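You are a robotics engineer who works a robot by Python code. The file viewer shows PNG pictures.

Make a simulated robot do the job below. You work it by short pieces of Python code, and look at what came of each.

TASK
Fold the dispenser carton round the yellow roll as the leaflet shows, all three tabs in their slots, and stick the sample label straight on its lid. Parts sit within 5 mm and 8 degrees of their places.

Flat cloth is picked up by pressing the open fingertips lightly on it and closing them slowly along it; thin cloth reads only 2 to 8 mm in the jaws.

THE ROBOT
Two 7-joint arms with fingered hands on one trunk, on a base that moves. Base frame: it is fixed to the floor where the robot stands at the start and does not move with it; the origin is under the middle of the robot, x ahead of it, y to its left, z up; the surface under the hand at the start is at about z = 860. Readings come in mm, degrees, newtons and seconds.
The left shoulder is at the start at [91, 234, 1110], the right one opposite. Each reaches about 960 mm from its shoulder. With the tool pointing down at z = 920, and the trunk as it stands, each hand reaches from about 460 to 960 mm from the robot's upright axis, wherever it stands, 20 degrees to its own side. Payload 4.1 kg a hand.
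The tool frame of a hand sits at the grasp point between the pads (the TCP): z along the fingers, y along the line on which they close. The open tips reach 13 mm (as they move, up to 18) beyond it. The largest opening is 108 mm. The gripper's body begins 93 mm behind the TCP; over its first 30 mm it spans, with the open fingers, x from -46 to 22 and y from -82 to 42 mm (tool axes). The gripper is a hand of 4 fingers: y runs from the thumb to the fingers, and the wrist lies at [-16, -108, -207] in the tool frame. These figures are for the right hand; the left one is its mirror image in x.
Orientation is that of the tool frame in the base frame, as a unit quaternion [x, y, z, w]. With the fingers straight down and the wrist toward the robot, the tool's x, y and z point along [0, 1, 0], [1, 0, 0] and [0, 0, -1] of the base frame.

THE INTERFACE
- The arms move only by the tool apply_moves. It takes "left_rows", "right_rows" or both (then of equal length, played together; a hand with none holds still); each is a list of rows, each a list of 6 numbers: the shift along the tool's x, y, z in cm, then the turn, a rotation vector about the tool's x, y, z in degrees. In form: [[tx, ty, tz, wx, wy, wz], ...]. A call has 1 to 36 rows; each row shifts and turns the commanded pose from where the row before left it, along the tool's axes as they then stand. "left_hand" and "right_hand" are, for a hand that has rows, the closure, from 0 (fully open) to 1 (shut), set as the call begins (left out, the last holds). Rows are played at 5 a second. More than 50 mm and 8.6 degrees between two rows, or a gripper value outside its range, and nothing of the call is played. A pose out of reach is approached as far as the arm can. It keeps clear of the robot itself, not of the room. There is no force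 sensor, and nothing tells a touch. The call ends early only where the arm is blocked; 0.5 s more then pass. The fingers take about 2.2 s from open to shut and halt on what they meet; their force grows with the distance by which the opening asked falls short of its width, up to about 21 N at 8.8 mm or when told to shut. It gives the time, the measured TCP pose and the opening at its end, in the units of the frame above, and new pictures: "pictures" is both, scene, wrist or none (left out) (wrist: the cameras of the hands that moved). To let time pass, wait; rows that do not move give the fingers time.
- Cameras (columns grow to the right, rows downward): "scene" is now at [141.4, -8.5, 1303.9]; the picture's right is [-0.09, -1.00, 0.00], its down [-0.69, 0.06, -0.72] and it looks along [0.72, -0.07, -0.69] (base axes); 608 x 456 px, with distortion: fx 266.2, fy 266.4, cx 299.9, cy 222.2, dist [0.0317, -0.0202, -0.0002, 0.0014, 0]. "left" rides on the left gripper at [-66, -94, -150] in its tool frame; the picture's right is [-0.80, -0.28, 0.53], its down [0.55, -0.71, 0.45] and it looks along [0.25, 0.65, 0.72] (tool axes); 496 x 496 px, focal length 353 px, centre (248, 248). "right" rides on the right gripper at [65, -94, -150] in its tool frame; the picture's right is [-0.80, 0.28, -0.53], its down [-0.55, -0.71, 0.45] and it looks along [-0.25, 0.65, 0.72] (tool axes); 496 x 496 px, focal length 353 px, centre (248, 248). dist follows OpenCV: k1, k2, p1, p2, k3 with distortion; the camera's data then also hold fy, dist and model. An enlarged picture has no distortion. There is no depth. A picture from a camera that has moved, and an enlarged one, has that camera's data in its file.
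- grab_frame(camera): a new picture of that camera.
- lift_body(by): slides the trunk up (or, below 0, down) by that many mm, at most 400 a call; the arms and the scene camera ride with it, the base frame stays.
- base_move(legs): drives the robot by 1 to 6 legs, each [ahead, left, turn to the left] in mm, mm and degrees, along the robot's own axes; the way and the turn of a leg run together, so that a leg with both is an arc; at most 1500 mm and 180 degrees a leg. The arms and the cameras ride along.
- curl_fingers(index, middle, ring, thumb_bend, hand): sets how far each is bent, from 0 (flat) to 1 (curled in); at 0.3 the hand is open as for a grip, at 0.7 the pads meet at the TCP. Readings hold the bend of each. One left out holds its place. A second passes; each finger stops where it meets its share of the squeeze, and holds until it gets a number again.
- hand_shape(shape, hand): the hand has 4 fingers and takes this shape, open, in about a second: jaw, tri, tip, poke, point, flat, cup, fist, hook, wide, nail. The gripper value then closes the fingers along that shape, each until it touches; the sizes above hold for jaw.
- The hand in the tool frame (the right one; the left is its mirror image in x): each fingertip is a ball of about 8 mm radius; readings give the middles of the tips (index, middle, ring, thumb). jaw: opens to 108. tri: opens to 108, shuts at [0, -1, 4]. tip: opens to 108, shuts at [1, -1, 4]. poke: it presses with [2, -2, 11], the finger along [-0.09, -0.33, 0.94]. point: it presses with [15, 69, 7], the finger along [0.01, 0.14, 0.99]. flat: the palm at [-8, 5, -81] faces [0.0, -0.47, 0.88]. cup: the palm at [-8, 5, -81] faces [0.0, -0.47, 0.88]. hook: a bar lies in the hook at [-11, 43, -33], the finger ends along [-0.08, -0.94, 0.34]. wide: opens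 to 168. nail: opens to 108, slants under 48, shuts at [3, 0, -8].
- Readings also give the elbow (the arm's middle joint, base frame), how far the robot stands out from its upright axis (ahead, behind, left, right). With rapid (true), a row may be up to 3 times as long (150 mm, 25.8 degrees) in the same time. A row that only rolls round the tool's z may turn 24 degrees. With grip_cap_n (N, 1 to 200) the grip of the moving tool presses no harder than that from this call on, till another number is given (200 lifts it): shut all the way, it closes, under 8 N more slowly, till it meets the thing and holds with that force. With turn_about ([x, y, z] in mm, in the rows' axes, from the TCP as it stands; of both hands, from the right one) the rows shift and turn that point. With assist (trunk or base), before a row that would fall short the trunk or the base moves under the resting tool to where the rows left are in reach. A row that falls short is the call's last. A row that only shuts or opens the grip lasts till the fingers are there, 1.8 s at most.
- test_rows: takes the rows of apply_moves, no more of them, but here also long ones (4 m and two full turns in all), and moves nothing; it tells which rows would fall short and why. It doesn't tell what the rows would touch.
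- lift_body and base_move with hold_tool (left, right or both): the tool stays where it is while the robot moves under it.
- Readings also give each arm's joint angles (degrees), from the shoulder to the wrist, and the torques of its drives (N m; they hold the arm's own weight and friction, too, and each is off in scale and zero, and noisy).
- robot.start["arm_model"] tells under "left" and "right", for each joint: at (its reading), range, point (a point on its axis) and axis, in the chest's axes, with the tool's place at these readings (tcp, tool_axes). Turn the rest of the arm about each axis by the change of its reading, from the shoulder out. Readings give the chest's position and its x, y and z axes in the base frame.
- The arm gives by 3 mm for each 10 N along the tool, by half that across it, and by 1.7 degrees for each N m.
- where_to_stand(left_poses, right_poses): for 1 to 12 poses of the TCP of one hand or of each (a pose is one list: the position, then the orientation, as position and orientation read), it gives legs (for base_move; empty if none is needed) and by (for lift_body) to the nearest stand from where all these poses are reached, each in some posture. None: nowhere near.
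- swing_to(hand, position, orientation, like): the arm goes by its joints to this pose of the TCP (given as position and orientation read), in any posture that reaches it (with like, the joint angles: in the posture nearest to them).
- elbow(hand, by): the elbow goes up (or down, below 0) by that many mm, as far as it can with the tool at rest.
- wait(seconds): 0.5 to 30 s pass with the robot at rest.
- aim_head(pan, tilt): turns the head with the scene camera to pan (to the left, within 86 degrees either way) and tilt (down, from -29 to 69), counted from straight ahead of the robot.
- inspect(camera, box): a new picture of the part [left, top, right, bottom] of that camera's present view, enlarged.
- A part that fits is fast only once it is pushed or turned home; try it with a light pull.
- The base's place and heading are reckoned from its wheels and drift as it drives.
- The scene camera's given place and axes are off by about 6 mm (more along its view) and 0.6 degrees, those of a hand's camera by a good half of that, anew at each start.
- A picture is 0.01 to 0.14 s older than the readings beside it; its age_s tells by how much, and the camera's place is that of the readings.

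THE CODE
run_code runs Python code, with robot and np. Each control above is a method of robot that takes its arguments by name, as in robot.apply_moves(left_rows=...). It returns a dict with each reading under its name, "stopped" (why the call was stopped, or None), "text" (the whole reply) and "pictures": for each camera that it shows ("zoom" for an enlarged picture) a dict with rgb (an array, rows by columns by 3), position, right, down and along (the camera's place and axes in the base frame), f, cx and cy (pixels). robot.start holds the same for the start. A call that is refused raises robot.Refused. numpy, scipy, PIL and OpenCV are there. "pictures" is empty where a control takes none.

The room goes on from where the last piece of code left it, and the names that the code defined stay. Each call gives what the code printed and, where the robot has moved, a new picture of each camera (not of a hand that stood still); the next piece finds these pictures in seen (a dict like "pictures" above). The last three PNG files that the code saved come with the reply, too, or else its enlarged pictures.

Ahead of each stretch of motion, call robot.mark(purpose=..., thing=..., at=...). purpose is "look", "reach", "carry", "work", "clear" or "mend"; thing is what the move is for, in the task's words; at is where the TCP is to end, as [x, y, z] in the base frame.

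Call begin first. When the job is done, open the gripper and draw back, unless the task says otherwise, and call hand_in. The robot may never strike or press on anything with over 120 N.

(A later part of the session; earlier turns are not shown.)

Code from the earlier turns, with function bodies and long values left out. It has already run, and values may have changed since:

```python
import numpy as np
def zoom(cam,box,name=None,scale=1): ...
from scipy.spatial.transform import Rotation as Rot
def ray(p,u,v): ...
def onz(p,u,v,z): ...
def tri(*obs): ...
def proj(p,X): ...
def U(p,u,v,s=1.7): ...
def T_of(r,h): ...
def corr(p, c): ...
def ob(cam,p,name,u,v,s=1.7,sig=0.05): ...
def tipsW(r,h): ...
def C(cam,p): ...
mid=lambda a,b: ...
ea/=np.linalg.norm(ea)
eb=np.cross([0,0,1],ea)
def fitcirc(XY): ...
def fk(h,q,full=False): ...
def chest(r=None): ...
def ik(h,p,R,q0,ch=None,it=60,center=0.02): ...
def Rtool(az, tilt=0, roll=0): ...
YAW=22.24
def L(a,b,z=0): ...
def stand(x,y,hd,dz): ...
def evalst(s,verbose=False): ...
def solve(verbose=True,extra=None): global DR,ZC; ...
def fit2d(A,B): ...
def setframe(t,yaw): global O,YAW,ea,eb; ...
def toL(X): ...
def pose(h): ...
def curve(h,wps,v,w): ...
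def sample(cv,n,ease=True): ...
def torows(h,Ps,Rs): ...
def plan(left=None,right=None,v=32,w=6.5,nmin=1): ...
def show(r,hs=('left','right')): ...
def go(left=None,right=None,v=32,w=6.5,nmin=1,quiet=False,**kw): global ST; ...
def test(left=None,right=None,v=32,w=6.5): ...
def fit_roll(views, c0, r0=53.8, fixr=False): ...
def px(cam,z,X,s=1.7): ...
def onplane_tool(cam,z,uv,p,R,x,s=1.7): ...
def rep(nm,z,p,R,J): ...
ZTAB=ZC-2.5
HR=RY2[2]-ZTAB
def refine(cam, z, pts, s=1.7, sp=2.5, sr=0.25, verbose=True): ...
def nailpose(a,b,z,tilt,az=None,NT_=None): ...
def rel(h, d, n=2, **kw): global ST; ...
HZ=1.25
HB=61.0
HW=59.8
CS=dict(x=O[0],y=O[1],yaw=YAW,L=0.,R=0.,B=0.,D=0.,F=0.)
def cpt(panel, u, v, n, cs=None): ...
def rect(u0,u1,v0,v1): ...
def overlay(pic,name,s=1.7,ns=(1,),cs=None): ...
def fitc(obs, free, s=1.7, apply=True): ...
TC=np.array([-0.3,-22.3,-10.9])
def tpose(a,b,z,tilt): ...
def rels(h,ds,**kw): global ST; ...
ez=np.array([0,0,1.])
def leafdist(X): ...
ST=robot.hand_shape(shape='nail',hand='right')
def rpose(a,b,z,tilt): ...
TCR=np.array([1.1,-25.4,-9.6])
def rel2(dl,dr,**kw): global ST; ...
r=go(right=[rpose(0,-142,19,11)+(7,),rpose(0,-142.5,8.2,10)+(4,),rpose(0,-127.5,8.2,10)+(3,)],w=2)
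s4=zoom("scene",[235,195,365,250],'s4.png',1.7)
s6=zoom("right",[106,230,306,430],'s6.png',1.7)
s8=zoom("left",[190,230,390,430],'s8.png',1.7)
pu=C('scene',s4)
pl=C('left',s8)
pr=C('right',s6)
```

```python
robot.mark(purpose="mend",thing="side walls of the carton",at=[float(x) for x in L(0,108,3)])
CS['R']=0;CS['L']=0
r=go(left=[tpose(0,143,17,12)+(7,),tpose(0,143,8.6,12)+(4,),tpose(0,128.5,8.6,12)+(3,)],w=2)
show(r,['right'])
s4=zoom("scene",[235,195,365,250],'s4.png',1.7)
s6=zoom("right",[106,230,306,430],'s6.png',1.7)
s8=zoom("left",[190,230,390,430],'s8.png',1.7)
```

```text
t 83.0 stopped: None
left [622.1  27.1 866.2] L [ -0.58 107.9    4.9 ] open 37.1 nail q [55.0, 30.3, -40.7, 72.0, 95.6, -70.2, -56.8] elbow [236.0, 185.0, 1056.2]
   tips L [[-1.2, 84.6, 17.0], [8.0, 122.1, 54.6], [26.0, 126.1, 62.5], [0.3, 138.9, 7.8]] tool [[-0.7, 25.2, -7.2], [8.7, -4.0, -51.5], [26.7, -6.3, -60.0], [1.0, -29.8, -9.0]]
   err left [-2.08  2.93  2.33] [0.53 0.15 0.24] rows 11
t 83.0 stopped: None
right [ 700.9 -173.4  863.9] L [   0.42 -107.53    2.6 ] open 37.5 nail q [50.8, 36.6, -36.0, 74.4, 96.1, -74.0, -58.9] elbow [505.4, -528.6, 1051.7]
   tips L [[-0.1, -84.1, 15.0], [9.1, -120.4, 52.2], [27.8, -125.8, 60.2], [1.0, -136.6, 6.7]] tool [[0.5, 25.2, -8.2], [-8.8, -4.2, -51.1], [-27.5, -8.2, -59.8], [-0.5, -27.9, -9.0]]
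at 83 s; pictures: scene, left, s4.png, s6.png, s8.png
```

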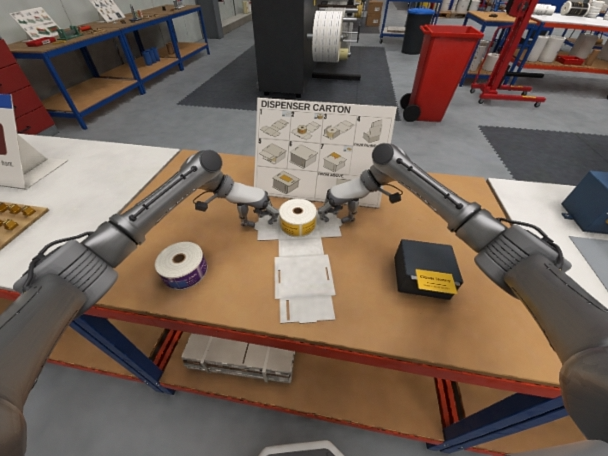

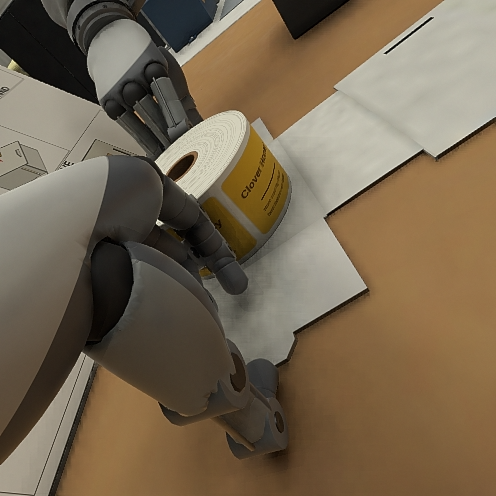

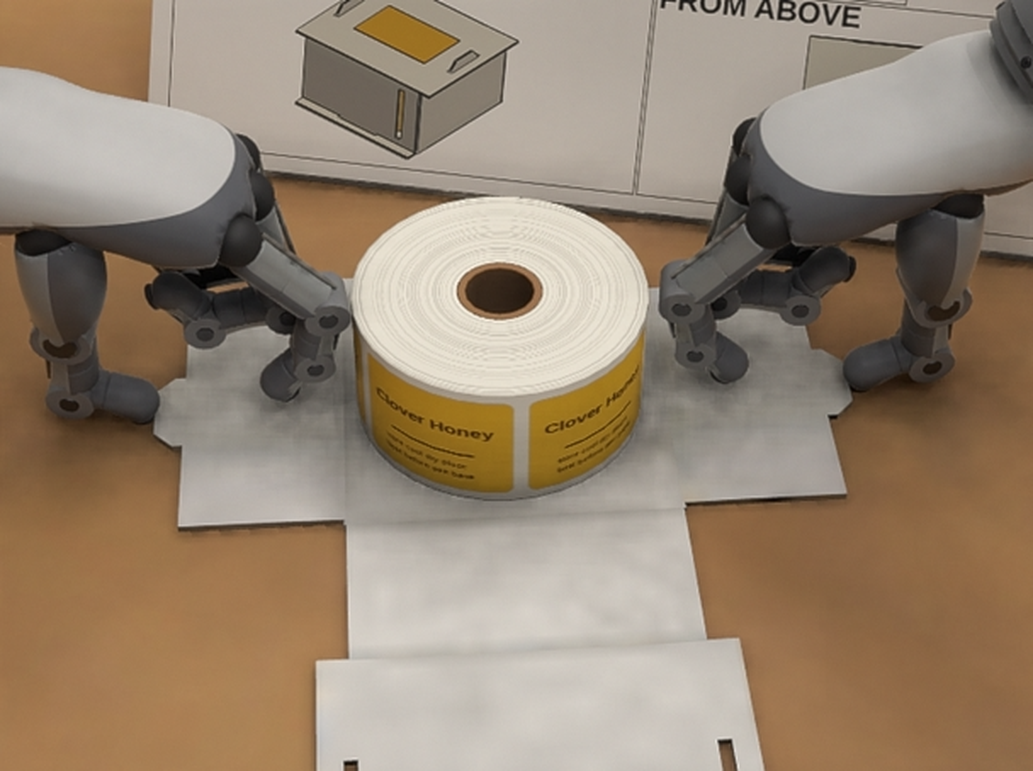

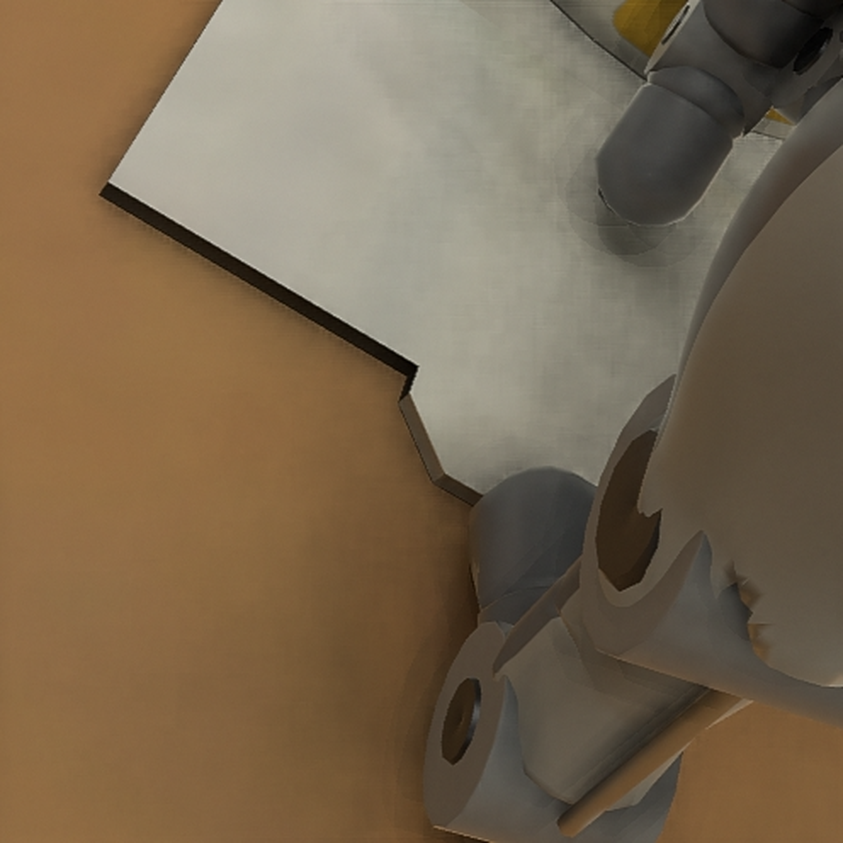

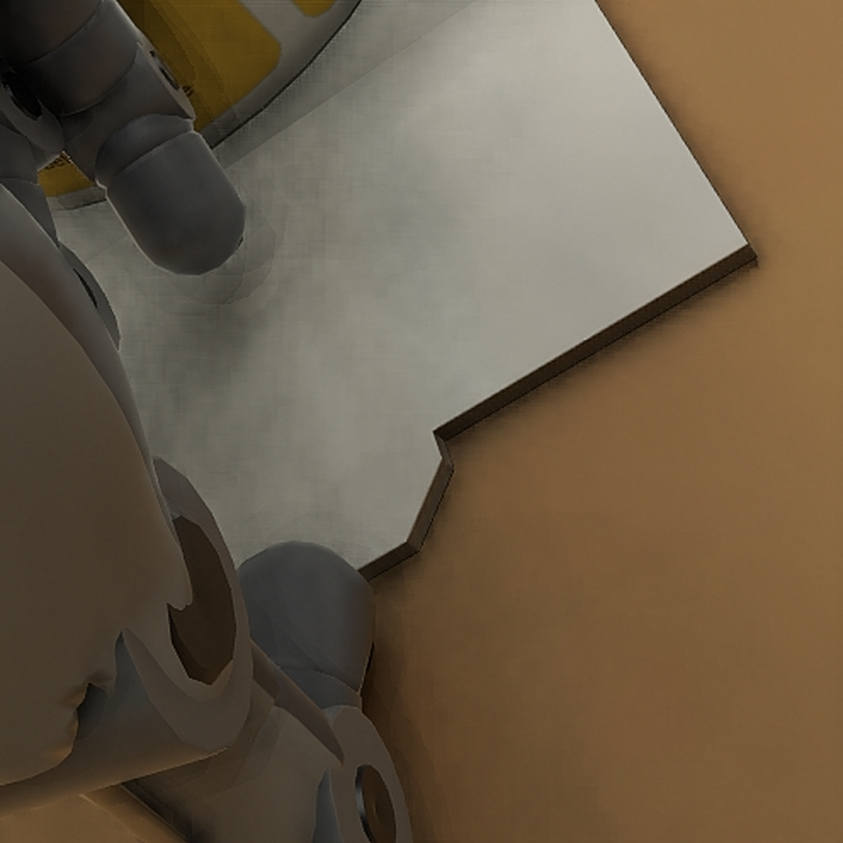

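```python
robot.mark(purpose="work",thing="right side wall of the carton",at=[float(x) for x in L(0,-100,26)])
steps=[(1.5,0.5),(0.6,3),(0.8,5),(1.3,7),(2.0,7)]
r=rel2(None,[i*eb+u*ez for i,u in steps]);show(r,['left'])
s4=zoom("scene",[235,195,365,250],'s4.png',1.7)
s6=zoom("right",[106,230,306,430],'s6.png',1.7)
s8=zoom("left",[190,230,390,430],'s8.png',1.7)
```

```text
t 84.5 stopped: None
right [ 701.7 -171.5  885.8] L [   1.85 -106.04   24.5 ] open 37.1 nail q [52.2, 38.1, -36.7, 76.7, 96.9, -74.0, -56.2] elbow [510.8, -535.3, 1062.9]
   tips L [[1.4, -82.6, 36.8], [10.5, -118.7, 74.2], [29.2, -124.1, 82.2], [2.8, -136.3, 27.9]] tool [[0.5, 25.2, -8.2], [-8.8, -4.2, -51.1], [-27.5, -8.2, -59.8], [-1.0, -29.3, -8.4]]
t 84.5 stopped: None
left [620.5  28.5 865.7] L [ -1.56 109.78   4.4 ] open 33.6 nail q [54.9, 30.4, -40.6, 72.0, 95.6, -70.2, -56.8] elbow [232.4, 184.1, 1052.4]
   tips L [[-2.1, 86.5, 16.4], [7.0, 123.9, 54.1], [25.0, 127.9, 62.0], [-0.7, 137.9, 7.7]] tool [[-0.7, 25.2, -7.2], [8.7, -4.0, -51.5], [26.7, -6.3, -60.0], [1.0, -26.9, -8.8]]
at 85 s; pictures: scene, right, left, s4.png, s6.png, s8.png
```

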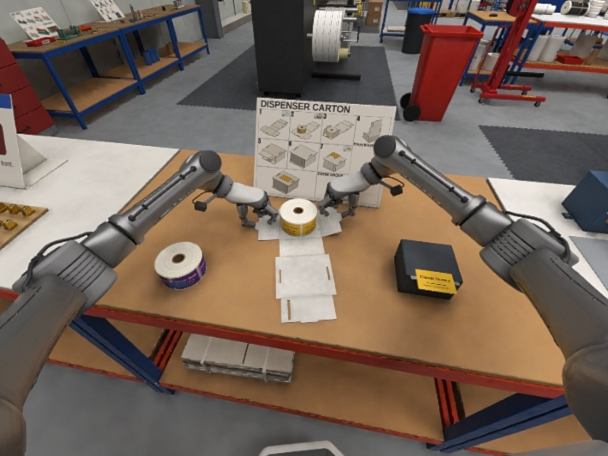

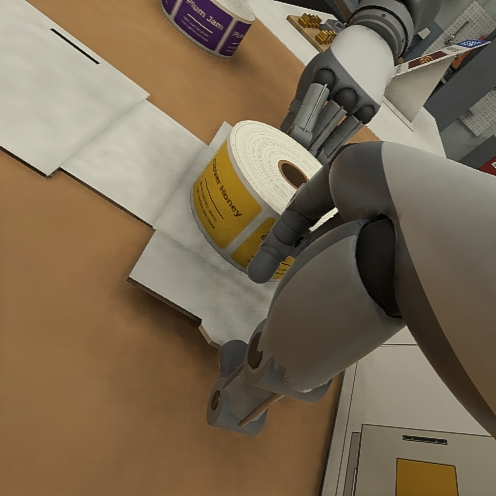

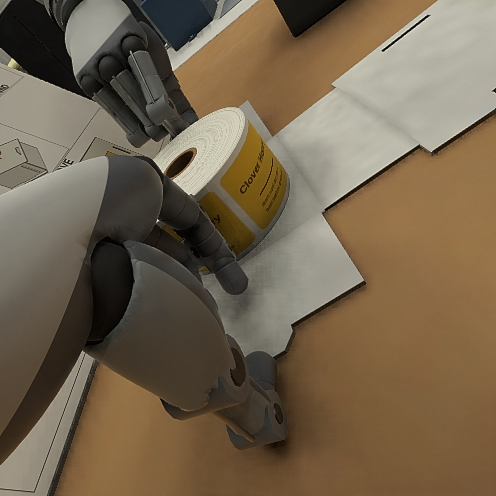

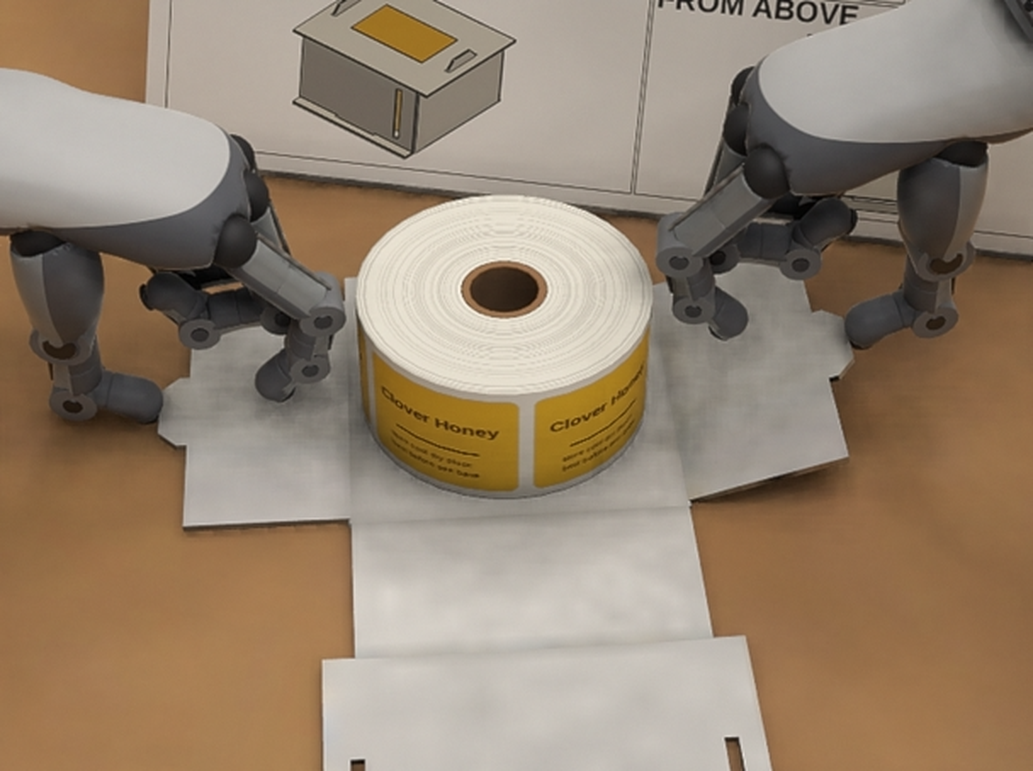

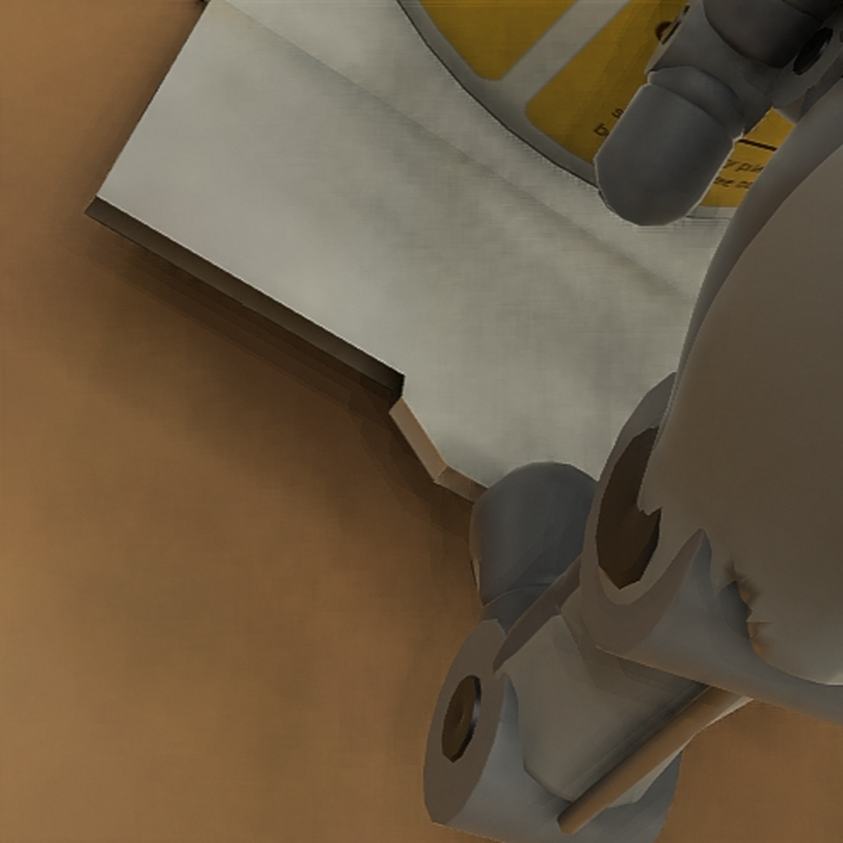

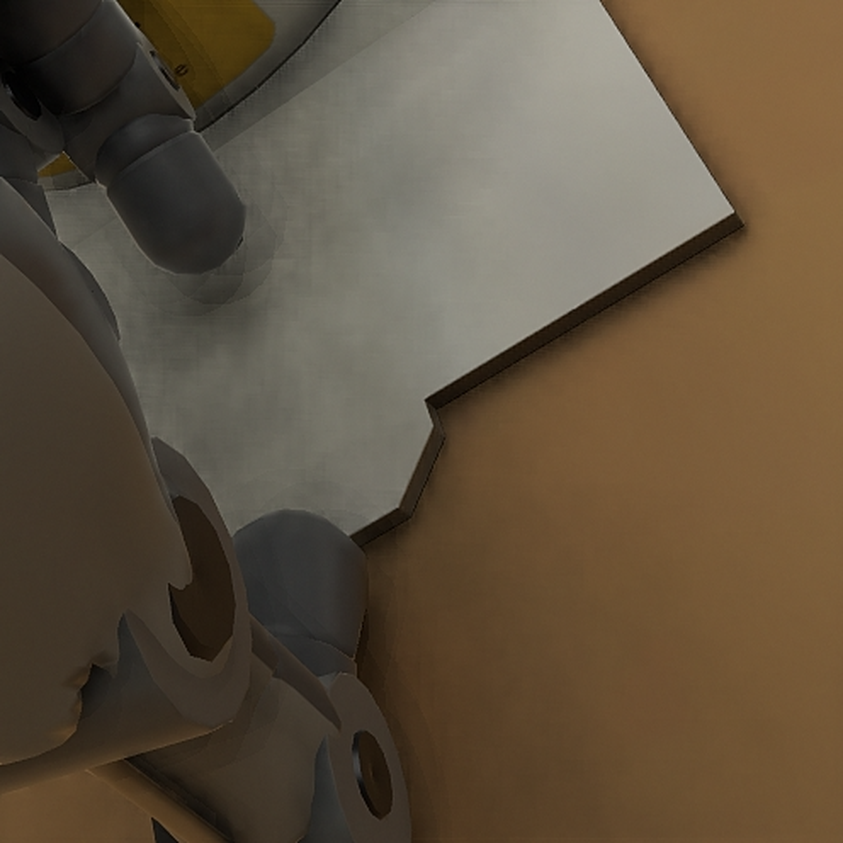

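```python
pu=C('scene',s4)
fitc([(pu,('R',HW,58.3,1),(803,280)),(pu,('R',HW,-58.3,1),(849,454)),(pu,('D',0,71.9,1),(322,660)),(pu,('D',0,-71.9,1),(745,636)),(pu,('L',HW,-58.3,1),(183,526)),(pu,('L',70.7,-11,1),(157,431)),(pu,('R',0,-58.3,1),(690,500)),(pu,('L',0,-58.3,1),(350,519))][1:],['x','y','yaw','R'])
def rows_from(p,R,poses):
    rows=[]
    for p2,R2 in poses:
        rows.append([float(x) for x in np.r_[R.T@(p2-p)/10,np.degrees(Rot.from_matrix(R.T@R2).as_rotvec())]]);p,R=p2,R2
    return rows
def arc_rows(s,CP,seq):
    # s=+1 left,-1 right; seq: (phi, radius, tilt), the first is where the command stands now
    ps=[]
    for f,rad,tl_ in seq:
        R=Rtool(YAW-90*s,tl_);f=np.radians(f)
        ps.append((L(0,s*(HB+rad*np.cos(f)),HZ+rad*np.sin(f))-R@CP,R))
    return rows_from(*ps[0],ps[1:])
CPR=np.array([1,-20.3,0.2])
f0=CS['R']
seq=[(f0,64,10),(f0+3,64,13),(f0+8,64,18),(f0+14,64,23),(f0+21,64,24),(f0+28,64,24),(f0+34,64,24),(55,64,24)]
rows=arc_rows(-1,CPR,seq)
ST=robot.apply_moves(right_rows=rows,left_rows=[[0,.1,.02,0,0,0]]+[[0]*6]*(len(rows)-1));show(ST)
s4=zoom("scene",[235,185,365,250],'s4.png',1.7)
s6=zoom("right",[106,230,306,430],'s6.png',1.7)
```

```text
{'x': 663.69, 'y': -75.37, 'yaw': 21.81, 'R': 19.22} res mm [0.4 0.1 0.1 0.1 1.1 0.9 0.7]
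t 86.8 stopped: None
left [623.6  20.3 865.4] L [ -1.66 103.72   4.1 ] open 28.3 nail q [54.9, 29.9, -40.6, 72.0, 95.8, -69.9, -56.9] elbow [234.7, 182.7, 1054.5]
   tips L [[-2.6, 80.5, 16.3], [7.1, 118.1, 53.7], [25.1, 121.9, 61.6], [-2.5, 123.6, 10.9]] tool [[-0.7, 25.2, -7.2], [8.7, -4.0, -51.5], [26.7, -6.3, -60.0], [-1.0, -18.1, -10.7]]
right [ 690.9 -147.4  921.9] L [ -1.5  -76.98  60.6 ] open 34.1 nail q [49.8, 36.5, -28.9, 75.5, 105.9, -73.2, -60.8] elbow [501.2, -533.6, 1046.9]
   tips L [[-1.7, -57.3, 78.3], [7.1, -101.7, 105.6], [25.7, -109.1, 111.9], [-1.0, -105.5, 55.9]] tool [[0.5, 25.2, -8.2], [-8.8, -4.2, -51.1], [-27.5, -8.2, -59.8], [-0.9, -27.9, -7.3]]
at 87 s; pictures: scene, right, left, s4.png, s6.png
```

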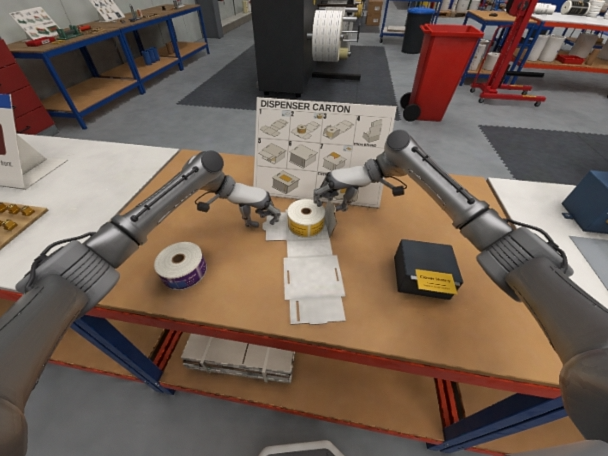

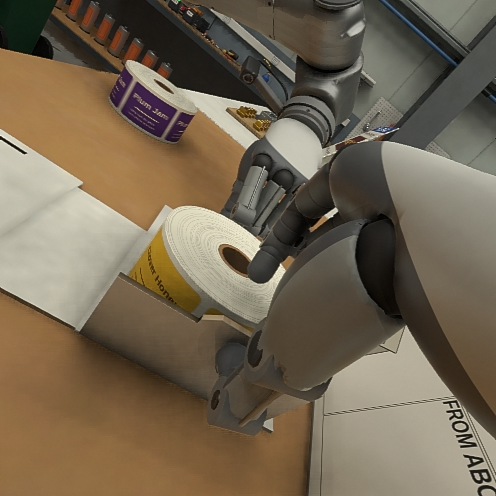

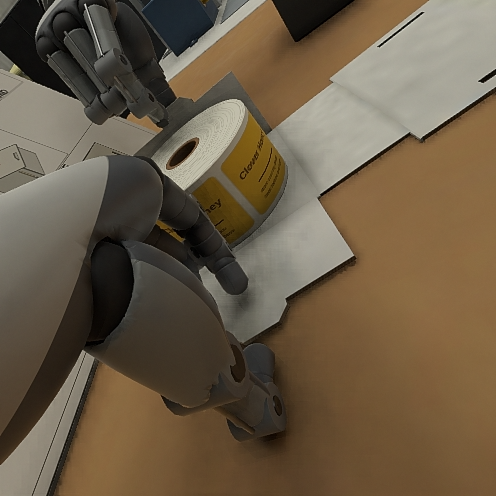

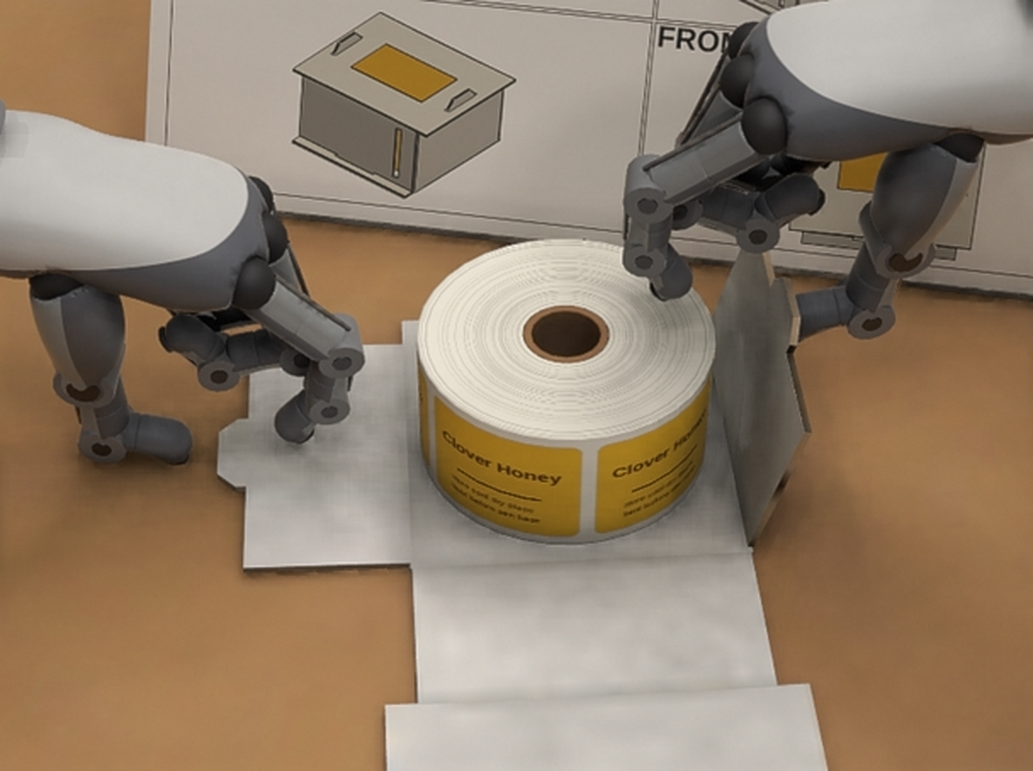

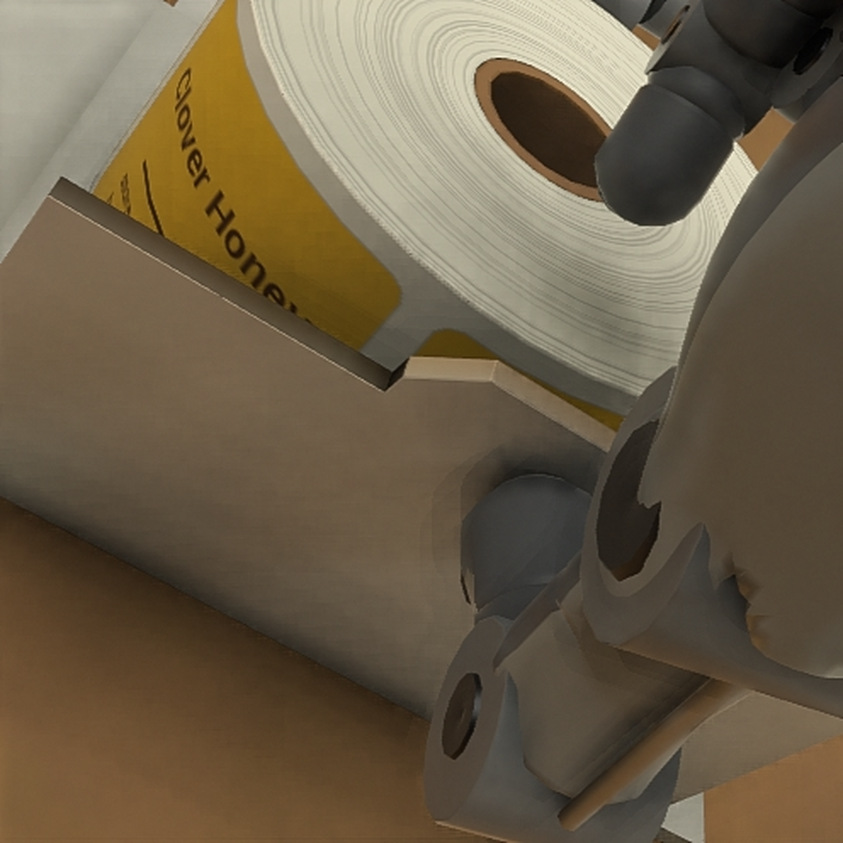

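```python
u1=zoom("scene",[245,195,375,330],'u1.png',1.7)
pu=C('scene',s4);pr=C('right',s6)
fitc([(pu,('R',HW,-58.3,1),(805,433)),(pu,('D',0,71.9,1),(385,705)),(pu,('D',0,-71.9,1),(809,684)),(pu,('L',HW,-58.3,1),(244,568)),(pu,('L',70.7,-11,1),(217,473)),(pu,('L',0,-58.3,1),(410,563)),(pu,('base',71.5,61,1),(402,321)),
 (pr,('R',HW,-58.3,1),(61,177)),(pr,('R',HW,-58.3,-1),(51,195)),(pr,('R',70.7,-11,1),(497,360)),(pr,('R',70.7,-11,-1),(494,384))],['x','y','yaw','R'])
print('roll',toL(onz(*U(pu,566,334),ZTAB+2.5+HR)))
overlay(pr,'o1.png',ns=(1,-1));overlay(C('scene',u1),'o2.png')
show(ST)
```

```text
{'x': 667.47, 'y': -97.91, 'yaw': 20.91, 'R': 75.03} res mm [0.6 0.8 1.1 0.5 1.  0.5 0.9 0.6 0.4 0.9 0.4]
roll [ 1.39  2.08 55.82]
t 86.8 stopped: None
left [623.6  20.3 865.4] L [  1.21 126.08   4.1 ] open 28.3 nail q [54.9, 29.9, -40.6, 72.0, 95.8, -69.9, -56.9] elbow [234.7, 182.7, 1054.5]
   tips L [[0.6, 102.9, 16.3], [9.7, 140.6, 53.7], [27.7, 144.7, 61.6], [0.1, 146.0, 10.9]] tool [[-0.7, 25.2, -7.2], [8.7, -4.0, -51.5], [26.7, -6.3, -60.0], [-1.0, -18.1, -10.7]]
right [ 690.9 -147.4  921.9] L [  4.22 -54.59  60.6 ] open 34.1 nail q [49.8, 36.5, -28.9, 75.5, 105.9, -73.2, -60.8] elbow [501.2, -533.6, 1046.9]
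   tips L [[3.7, -34.9, 78.3], [13.2, -79.2, 105.6], [31.9, -86.3, 111.9], [5.2, -83.0, 55.9]] tool [[0.5, 25.2, -8.2], [-8.8, -4.2, -51.1], [-27.5, -8.2, -59.8], [-0.9, -27.9, -7.3]]
at 87 s; pictures: u1.png, o1.png, o2.png
```

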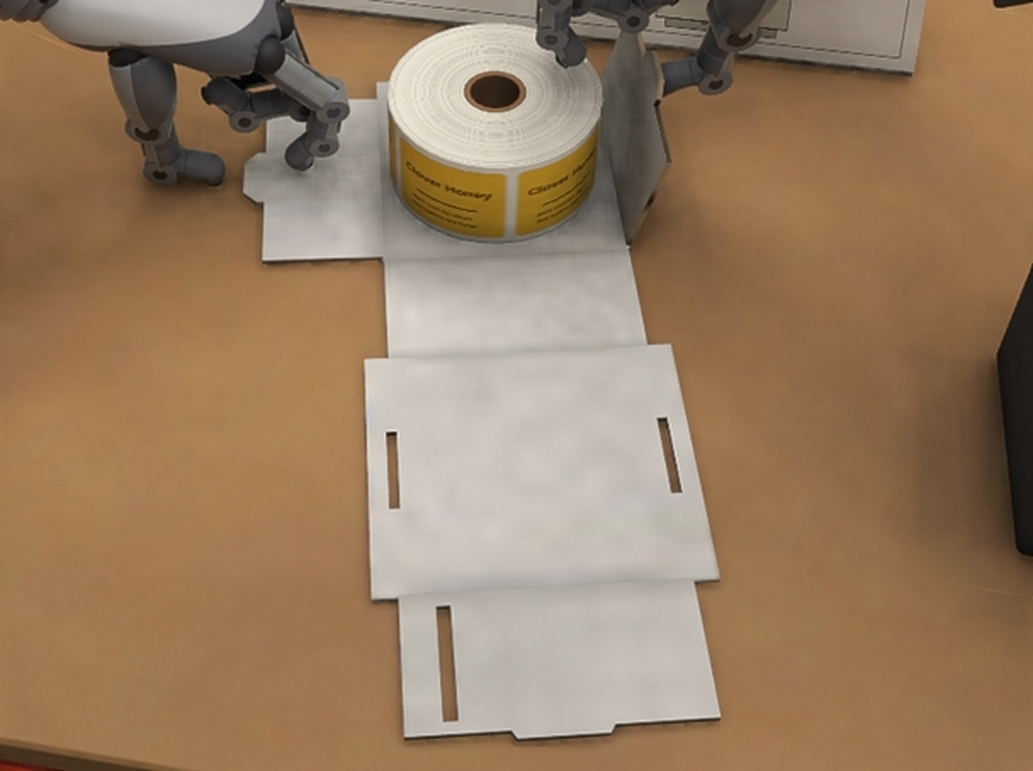

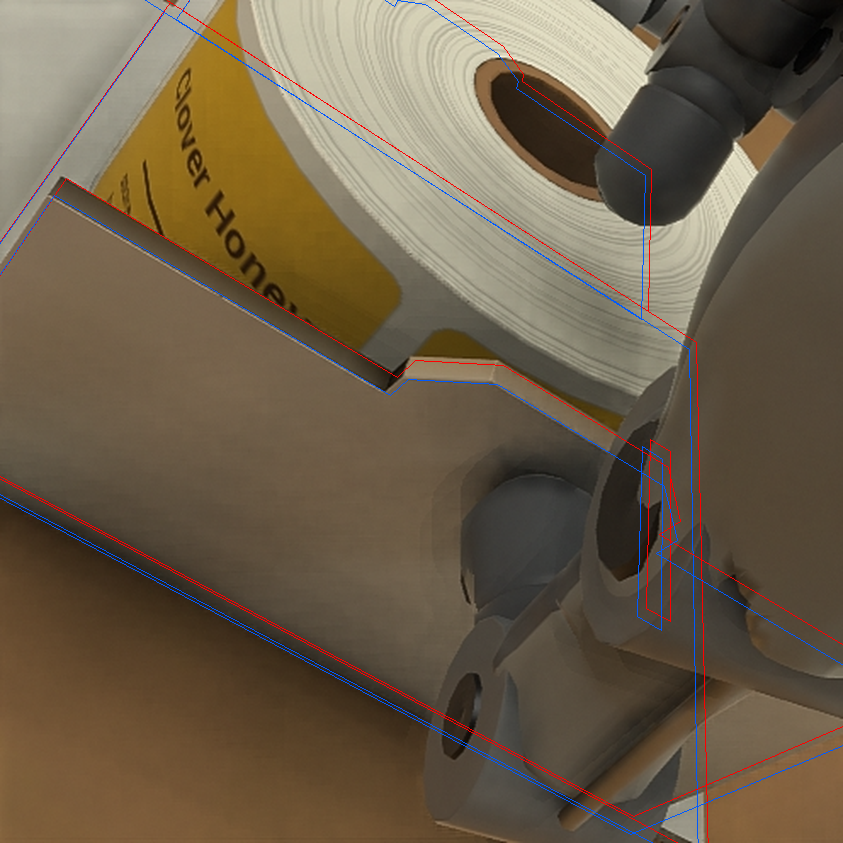

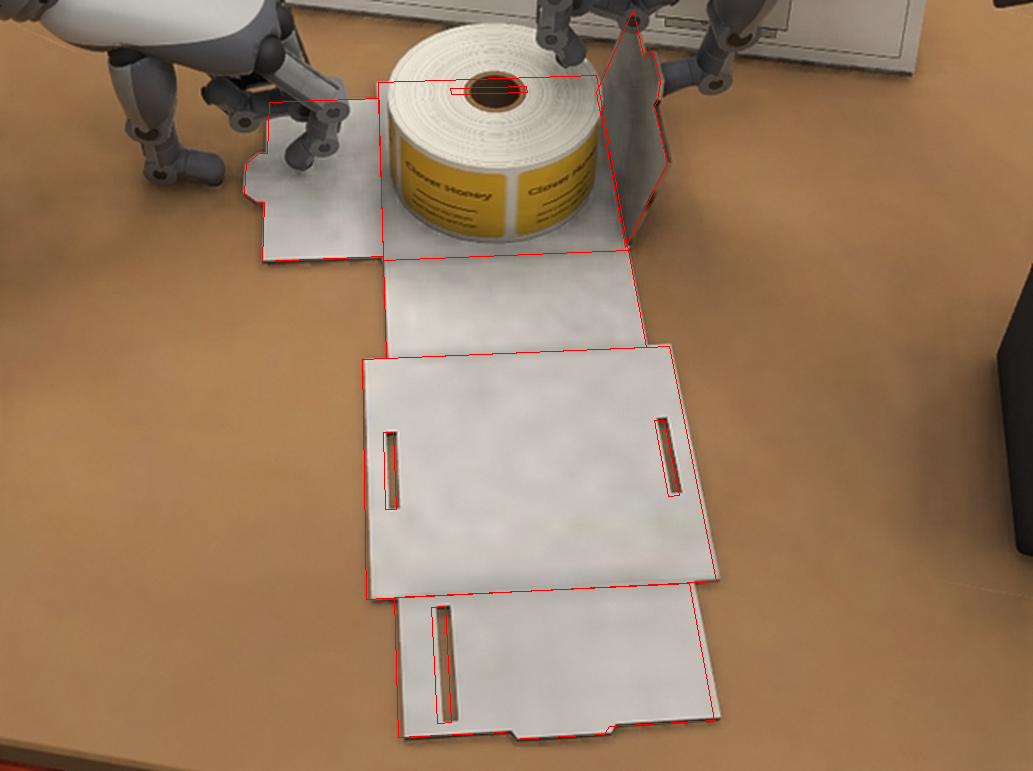

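```python
robot.mark(purpose="work",thing="right side wall of the carton",at=[float(x) for x in L(2,-34,62)])
dl=[-3.2*ez-1*eb,-0.4*ez-3*eb,-2.5*eb,0*ez,0*ez]
dr=[3*eb+1*ez-.5*ea,5*eb+.7*ez-.5*ea,5*eb+.3*ez-.5*ea,4.5*eb,2.5*eb]
r=rel2(dl,dr)
s4=zoom("scene",[235,185,365,250],'s4.png',1.7)
s6=zoom("right",[106,230,306,430],'s6.png',1.7)
s8=zoom("left",[190,230,390,430],'s8.png',1.7)
```

```text
t 89.1 stopped: None
left [626.2  18.4 864.9] L [  2.96 123.38   3.6 ] open 33.3 nail q [55.3, 29.4, -40.9, 71.6, 95.3, -69.8, -56.6] elbow [238.1, 176.5, 1049.7]
   tips L [[2.5, 100.1, 15.7], [11.5, 137.7, 53.3], [29.5, 141.8, 61.1], [3.4, 150.9, 7.3]] tool [[-0.7, 25.2, -7.2], [8.7, -4.0, -51.5], [26.7, -6.3, -60.0], [0.7, -26.2, -9.1]]
right [ 681.  -131.5  923.1] L [  0.64 -36.2   61.8 ] open 35.0 nail q [50.1, 35.3, -29.6, 76.7, 104.7, -71.9, -59.0] elbow [502.3, -524.9, 1045.8]
   tips L [[0.1, -16.5, 79.5], [9.5, -60.8, 106.8], [28.2, -67.9, 113.1], [2.3, -63.0, 60.3]] tool [[0.5, 25.2, -8.2], [-8.8, -4.2, -51.1], [-27.5, -8.2, -59.8], [-1.6, -25.1, -9.5]]
at 89 s; pictures: scene, right, left, s4.png, s6.png, s8.png
```

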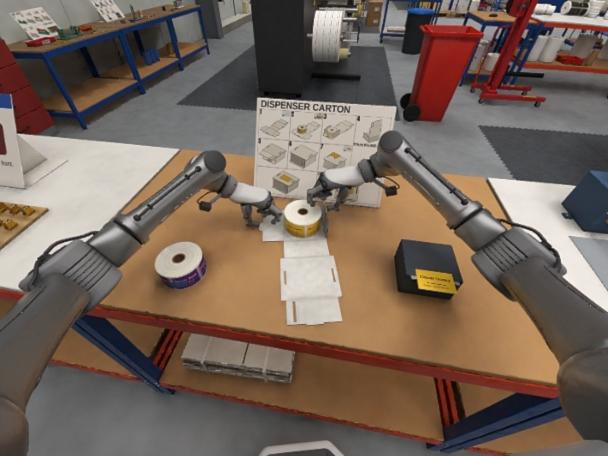

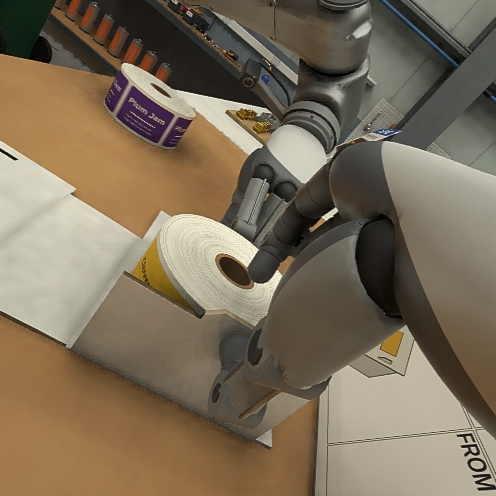

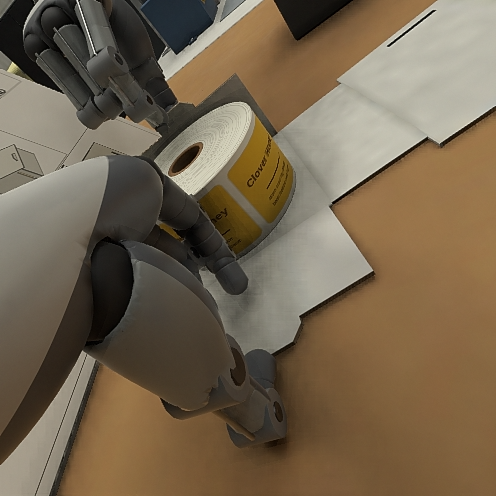

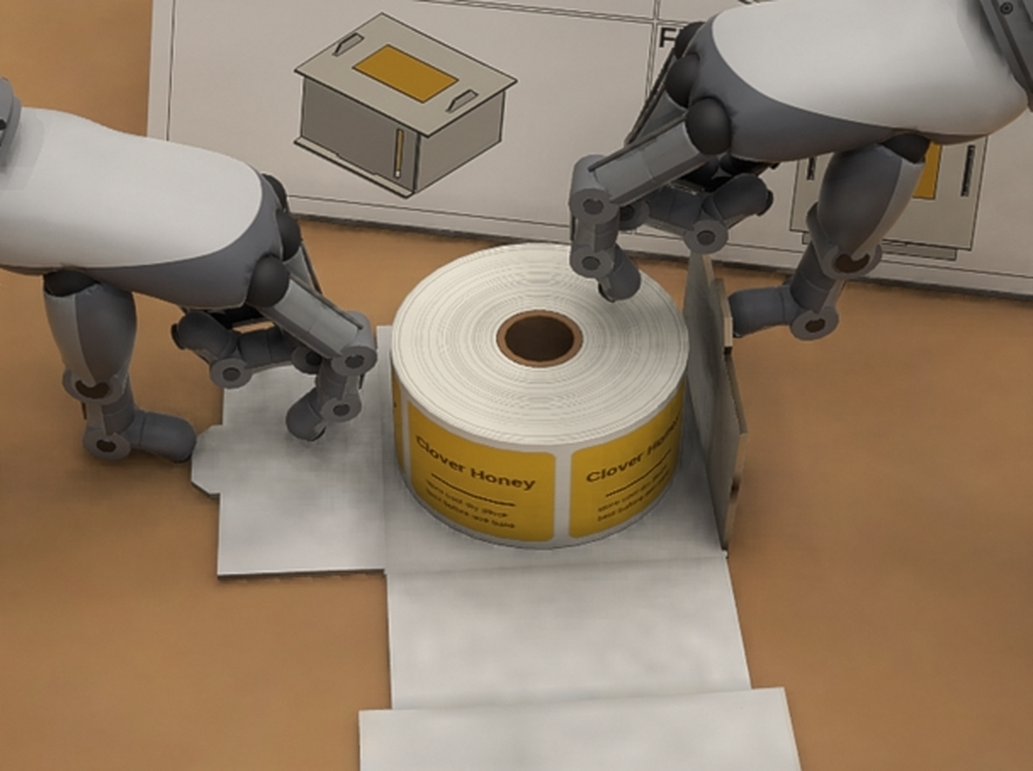

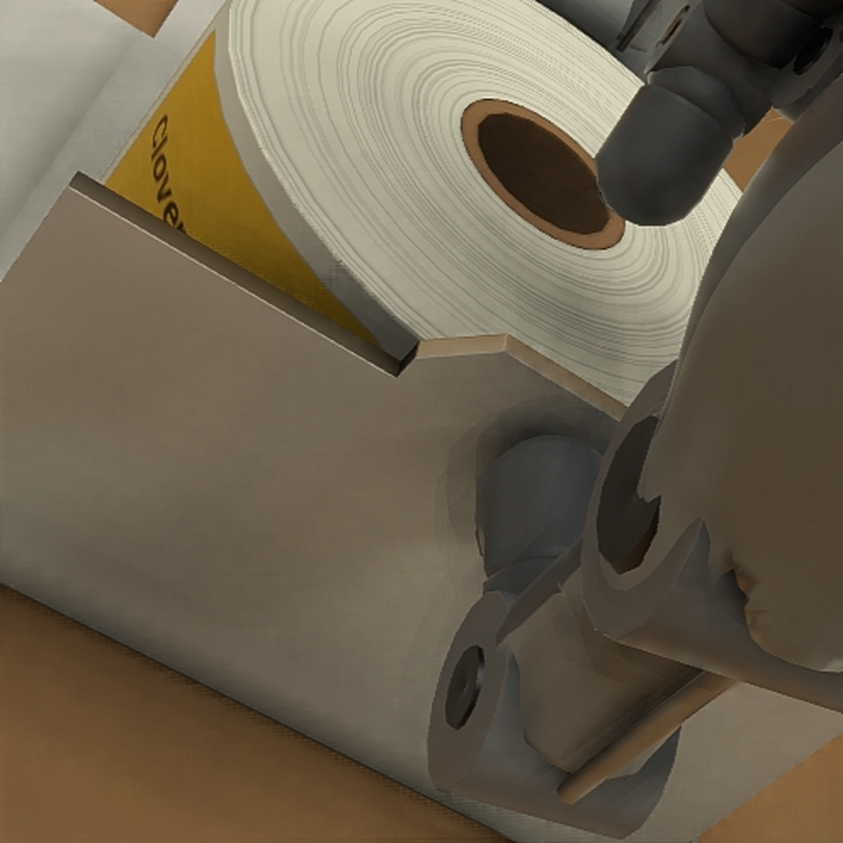

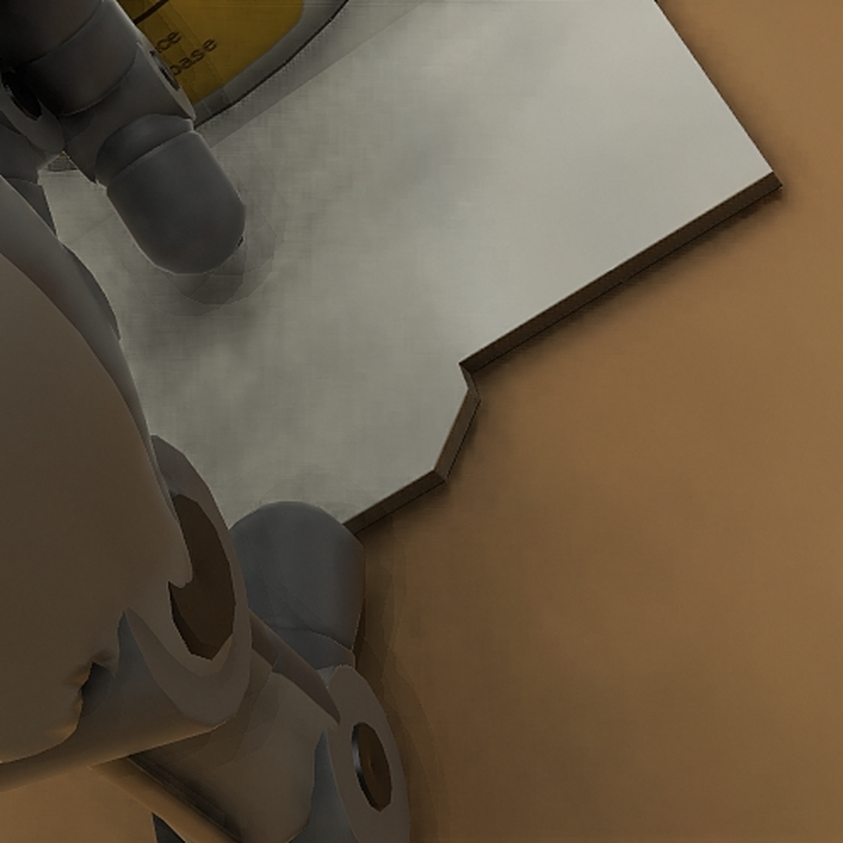

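```python
pu=C('scene',s4);pr=C('right',s6);pl=C('left',s8)
fitc([(pu,('R',HW,-58.3,1),(741,434)),(pu,('D',0,71.9,1),(359,712)),(pu,('D',0,-71.9,1),(784,687)),(pu,('L',HW,-58.3,1),(217,574)),(pu,('L',70.7,-11,1),(190,478)),(pu,('L',0,-58.3,1),(384,569)),(pu,('base',71.5,61,1),(377,327)),
 (pr,('R',HW,-58.3,1),(78,171)),(pr,('R',HW,-58.3,-1),(69,186)),(pr,('R',70.7,-11,1),(507,333)),(pr,('R',70.7,-11,-1),(504,350)),(pl,('L',HW,-58.3,1),(772,171)),(pl,('L',70.7,-11,1),(435,469))],['x','y','yaw','R'])
print('roll',toL(onz(*U(pu,540,338),ZTAB+2.5+HR)))
show(ST)
```

```text
{'x': 662.45, 'y': -89.02, 'yaw': 21.46, 'R': 88.47} res mm [1.  0.6 0.9 0.5 1.6 0.9 0.6 0.4 0.2 0.7 0.5 0.9 0.7]
roll [ 1.26  1.92 55.82]
t 89.1 stopped: None
left [626.2  18.4 864.9] L [  5.58 113.23   3.6 ] open 33.3 nail q [55.3, 29.4, -40.9, 71.6, 95.3, -69.8, -56.6] elbow [238.1, 176.5, 1049.7]
   tips L [[4.9, 90.0, 15.7], [14.3, 127.5, 53.3], [32.3, 131.4, 61.1], [6.3, 140.7, 7.3]] tool [[-0.7, 25.2, -7.2], [8.7, -4.0, -51.5], [26.7, -6.3, -60.0], [0.7, -26.2, -9.1]]
right [ 681.  -131.5  923.1] L [  1.72 -46.33  61.8 ] open 35.0 nail q [50.1, 35.3, -29.6, 76.7, 104.7, -71.9, -59.0] elbow [502.3, -524.9, 1045.8]
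   tips L [[1.4, -26.6, 79.5], [10.4, -71.0, 106.8], [29.0, -78.3, 113.1], [3.1, -73.1, 60.3]] tool [[0.5, 25.2, -8.2], [-8.8, -4.2, -51.1], [-27.5, -8.2, -59.8], [-1.6, -25.1, -9.5]]
at 89 s; pictures: none, as the robot has not moved
```

```python
r=rel2([0*ez]*4,[3*eb,3.5*eb,3*eb-.3*ez,2*eb-.3*ez])
s4=zoom("scene",[235,185,365,250],'s4.png',1.7)
s6=zoom("right",[106,230,306,430],'s6.png',1.7)
```

```text
t 90.2 stopped: None
left [626.2  18.4 864.9] L [  5.58 113.23   3.6 ] open 33.3 nail q [55.3, 29.4, -40.9, 71.5, 95.3, -69.8, -56.7] elbow [238.1, 176.5, 1049.7]
   tips L [[4.9, 90.0, 15.7], [14.3, 127.5, 53.3], [32.3, 131.4, 61.1], [6.3, 140.7, 7.3]] tool [[-0.7, 25.2, -7.2], [8.7, -4.0, -51.5], [26.7, -6.3, -60.0], [0.7, -26.2, -9.1]]
right [ 678.5 -119.5  925. ] L [  3.79 -34.24  63.7 ] open 34.8 nail q [50.6, 34.3, -30.0, 76.4, 104.0, -71.3, -58.4] elbow [505.3, -519.6, 1047.6]
   tips L [[3.4, -14.5, 81.4], [12.4, -58.9, 108.7], [31.1, -66.2, 115.0], [3.9, -61.2, 60.7]] tool [[0.5, 25.2, -8.2], [-8.8, -4.2, -51.1], [-27.5, -8.2, -59.8], [-0.3, -25.9, -8.2]]
at 90 s; pictures: scene, right, s4.png, s6.png
```

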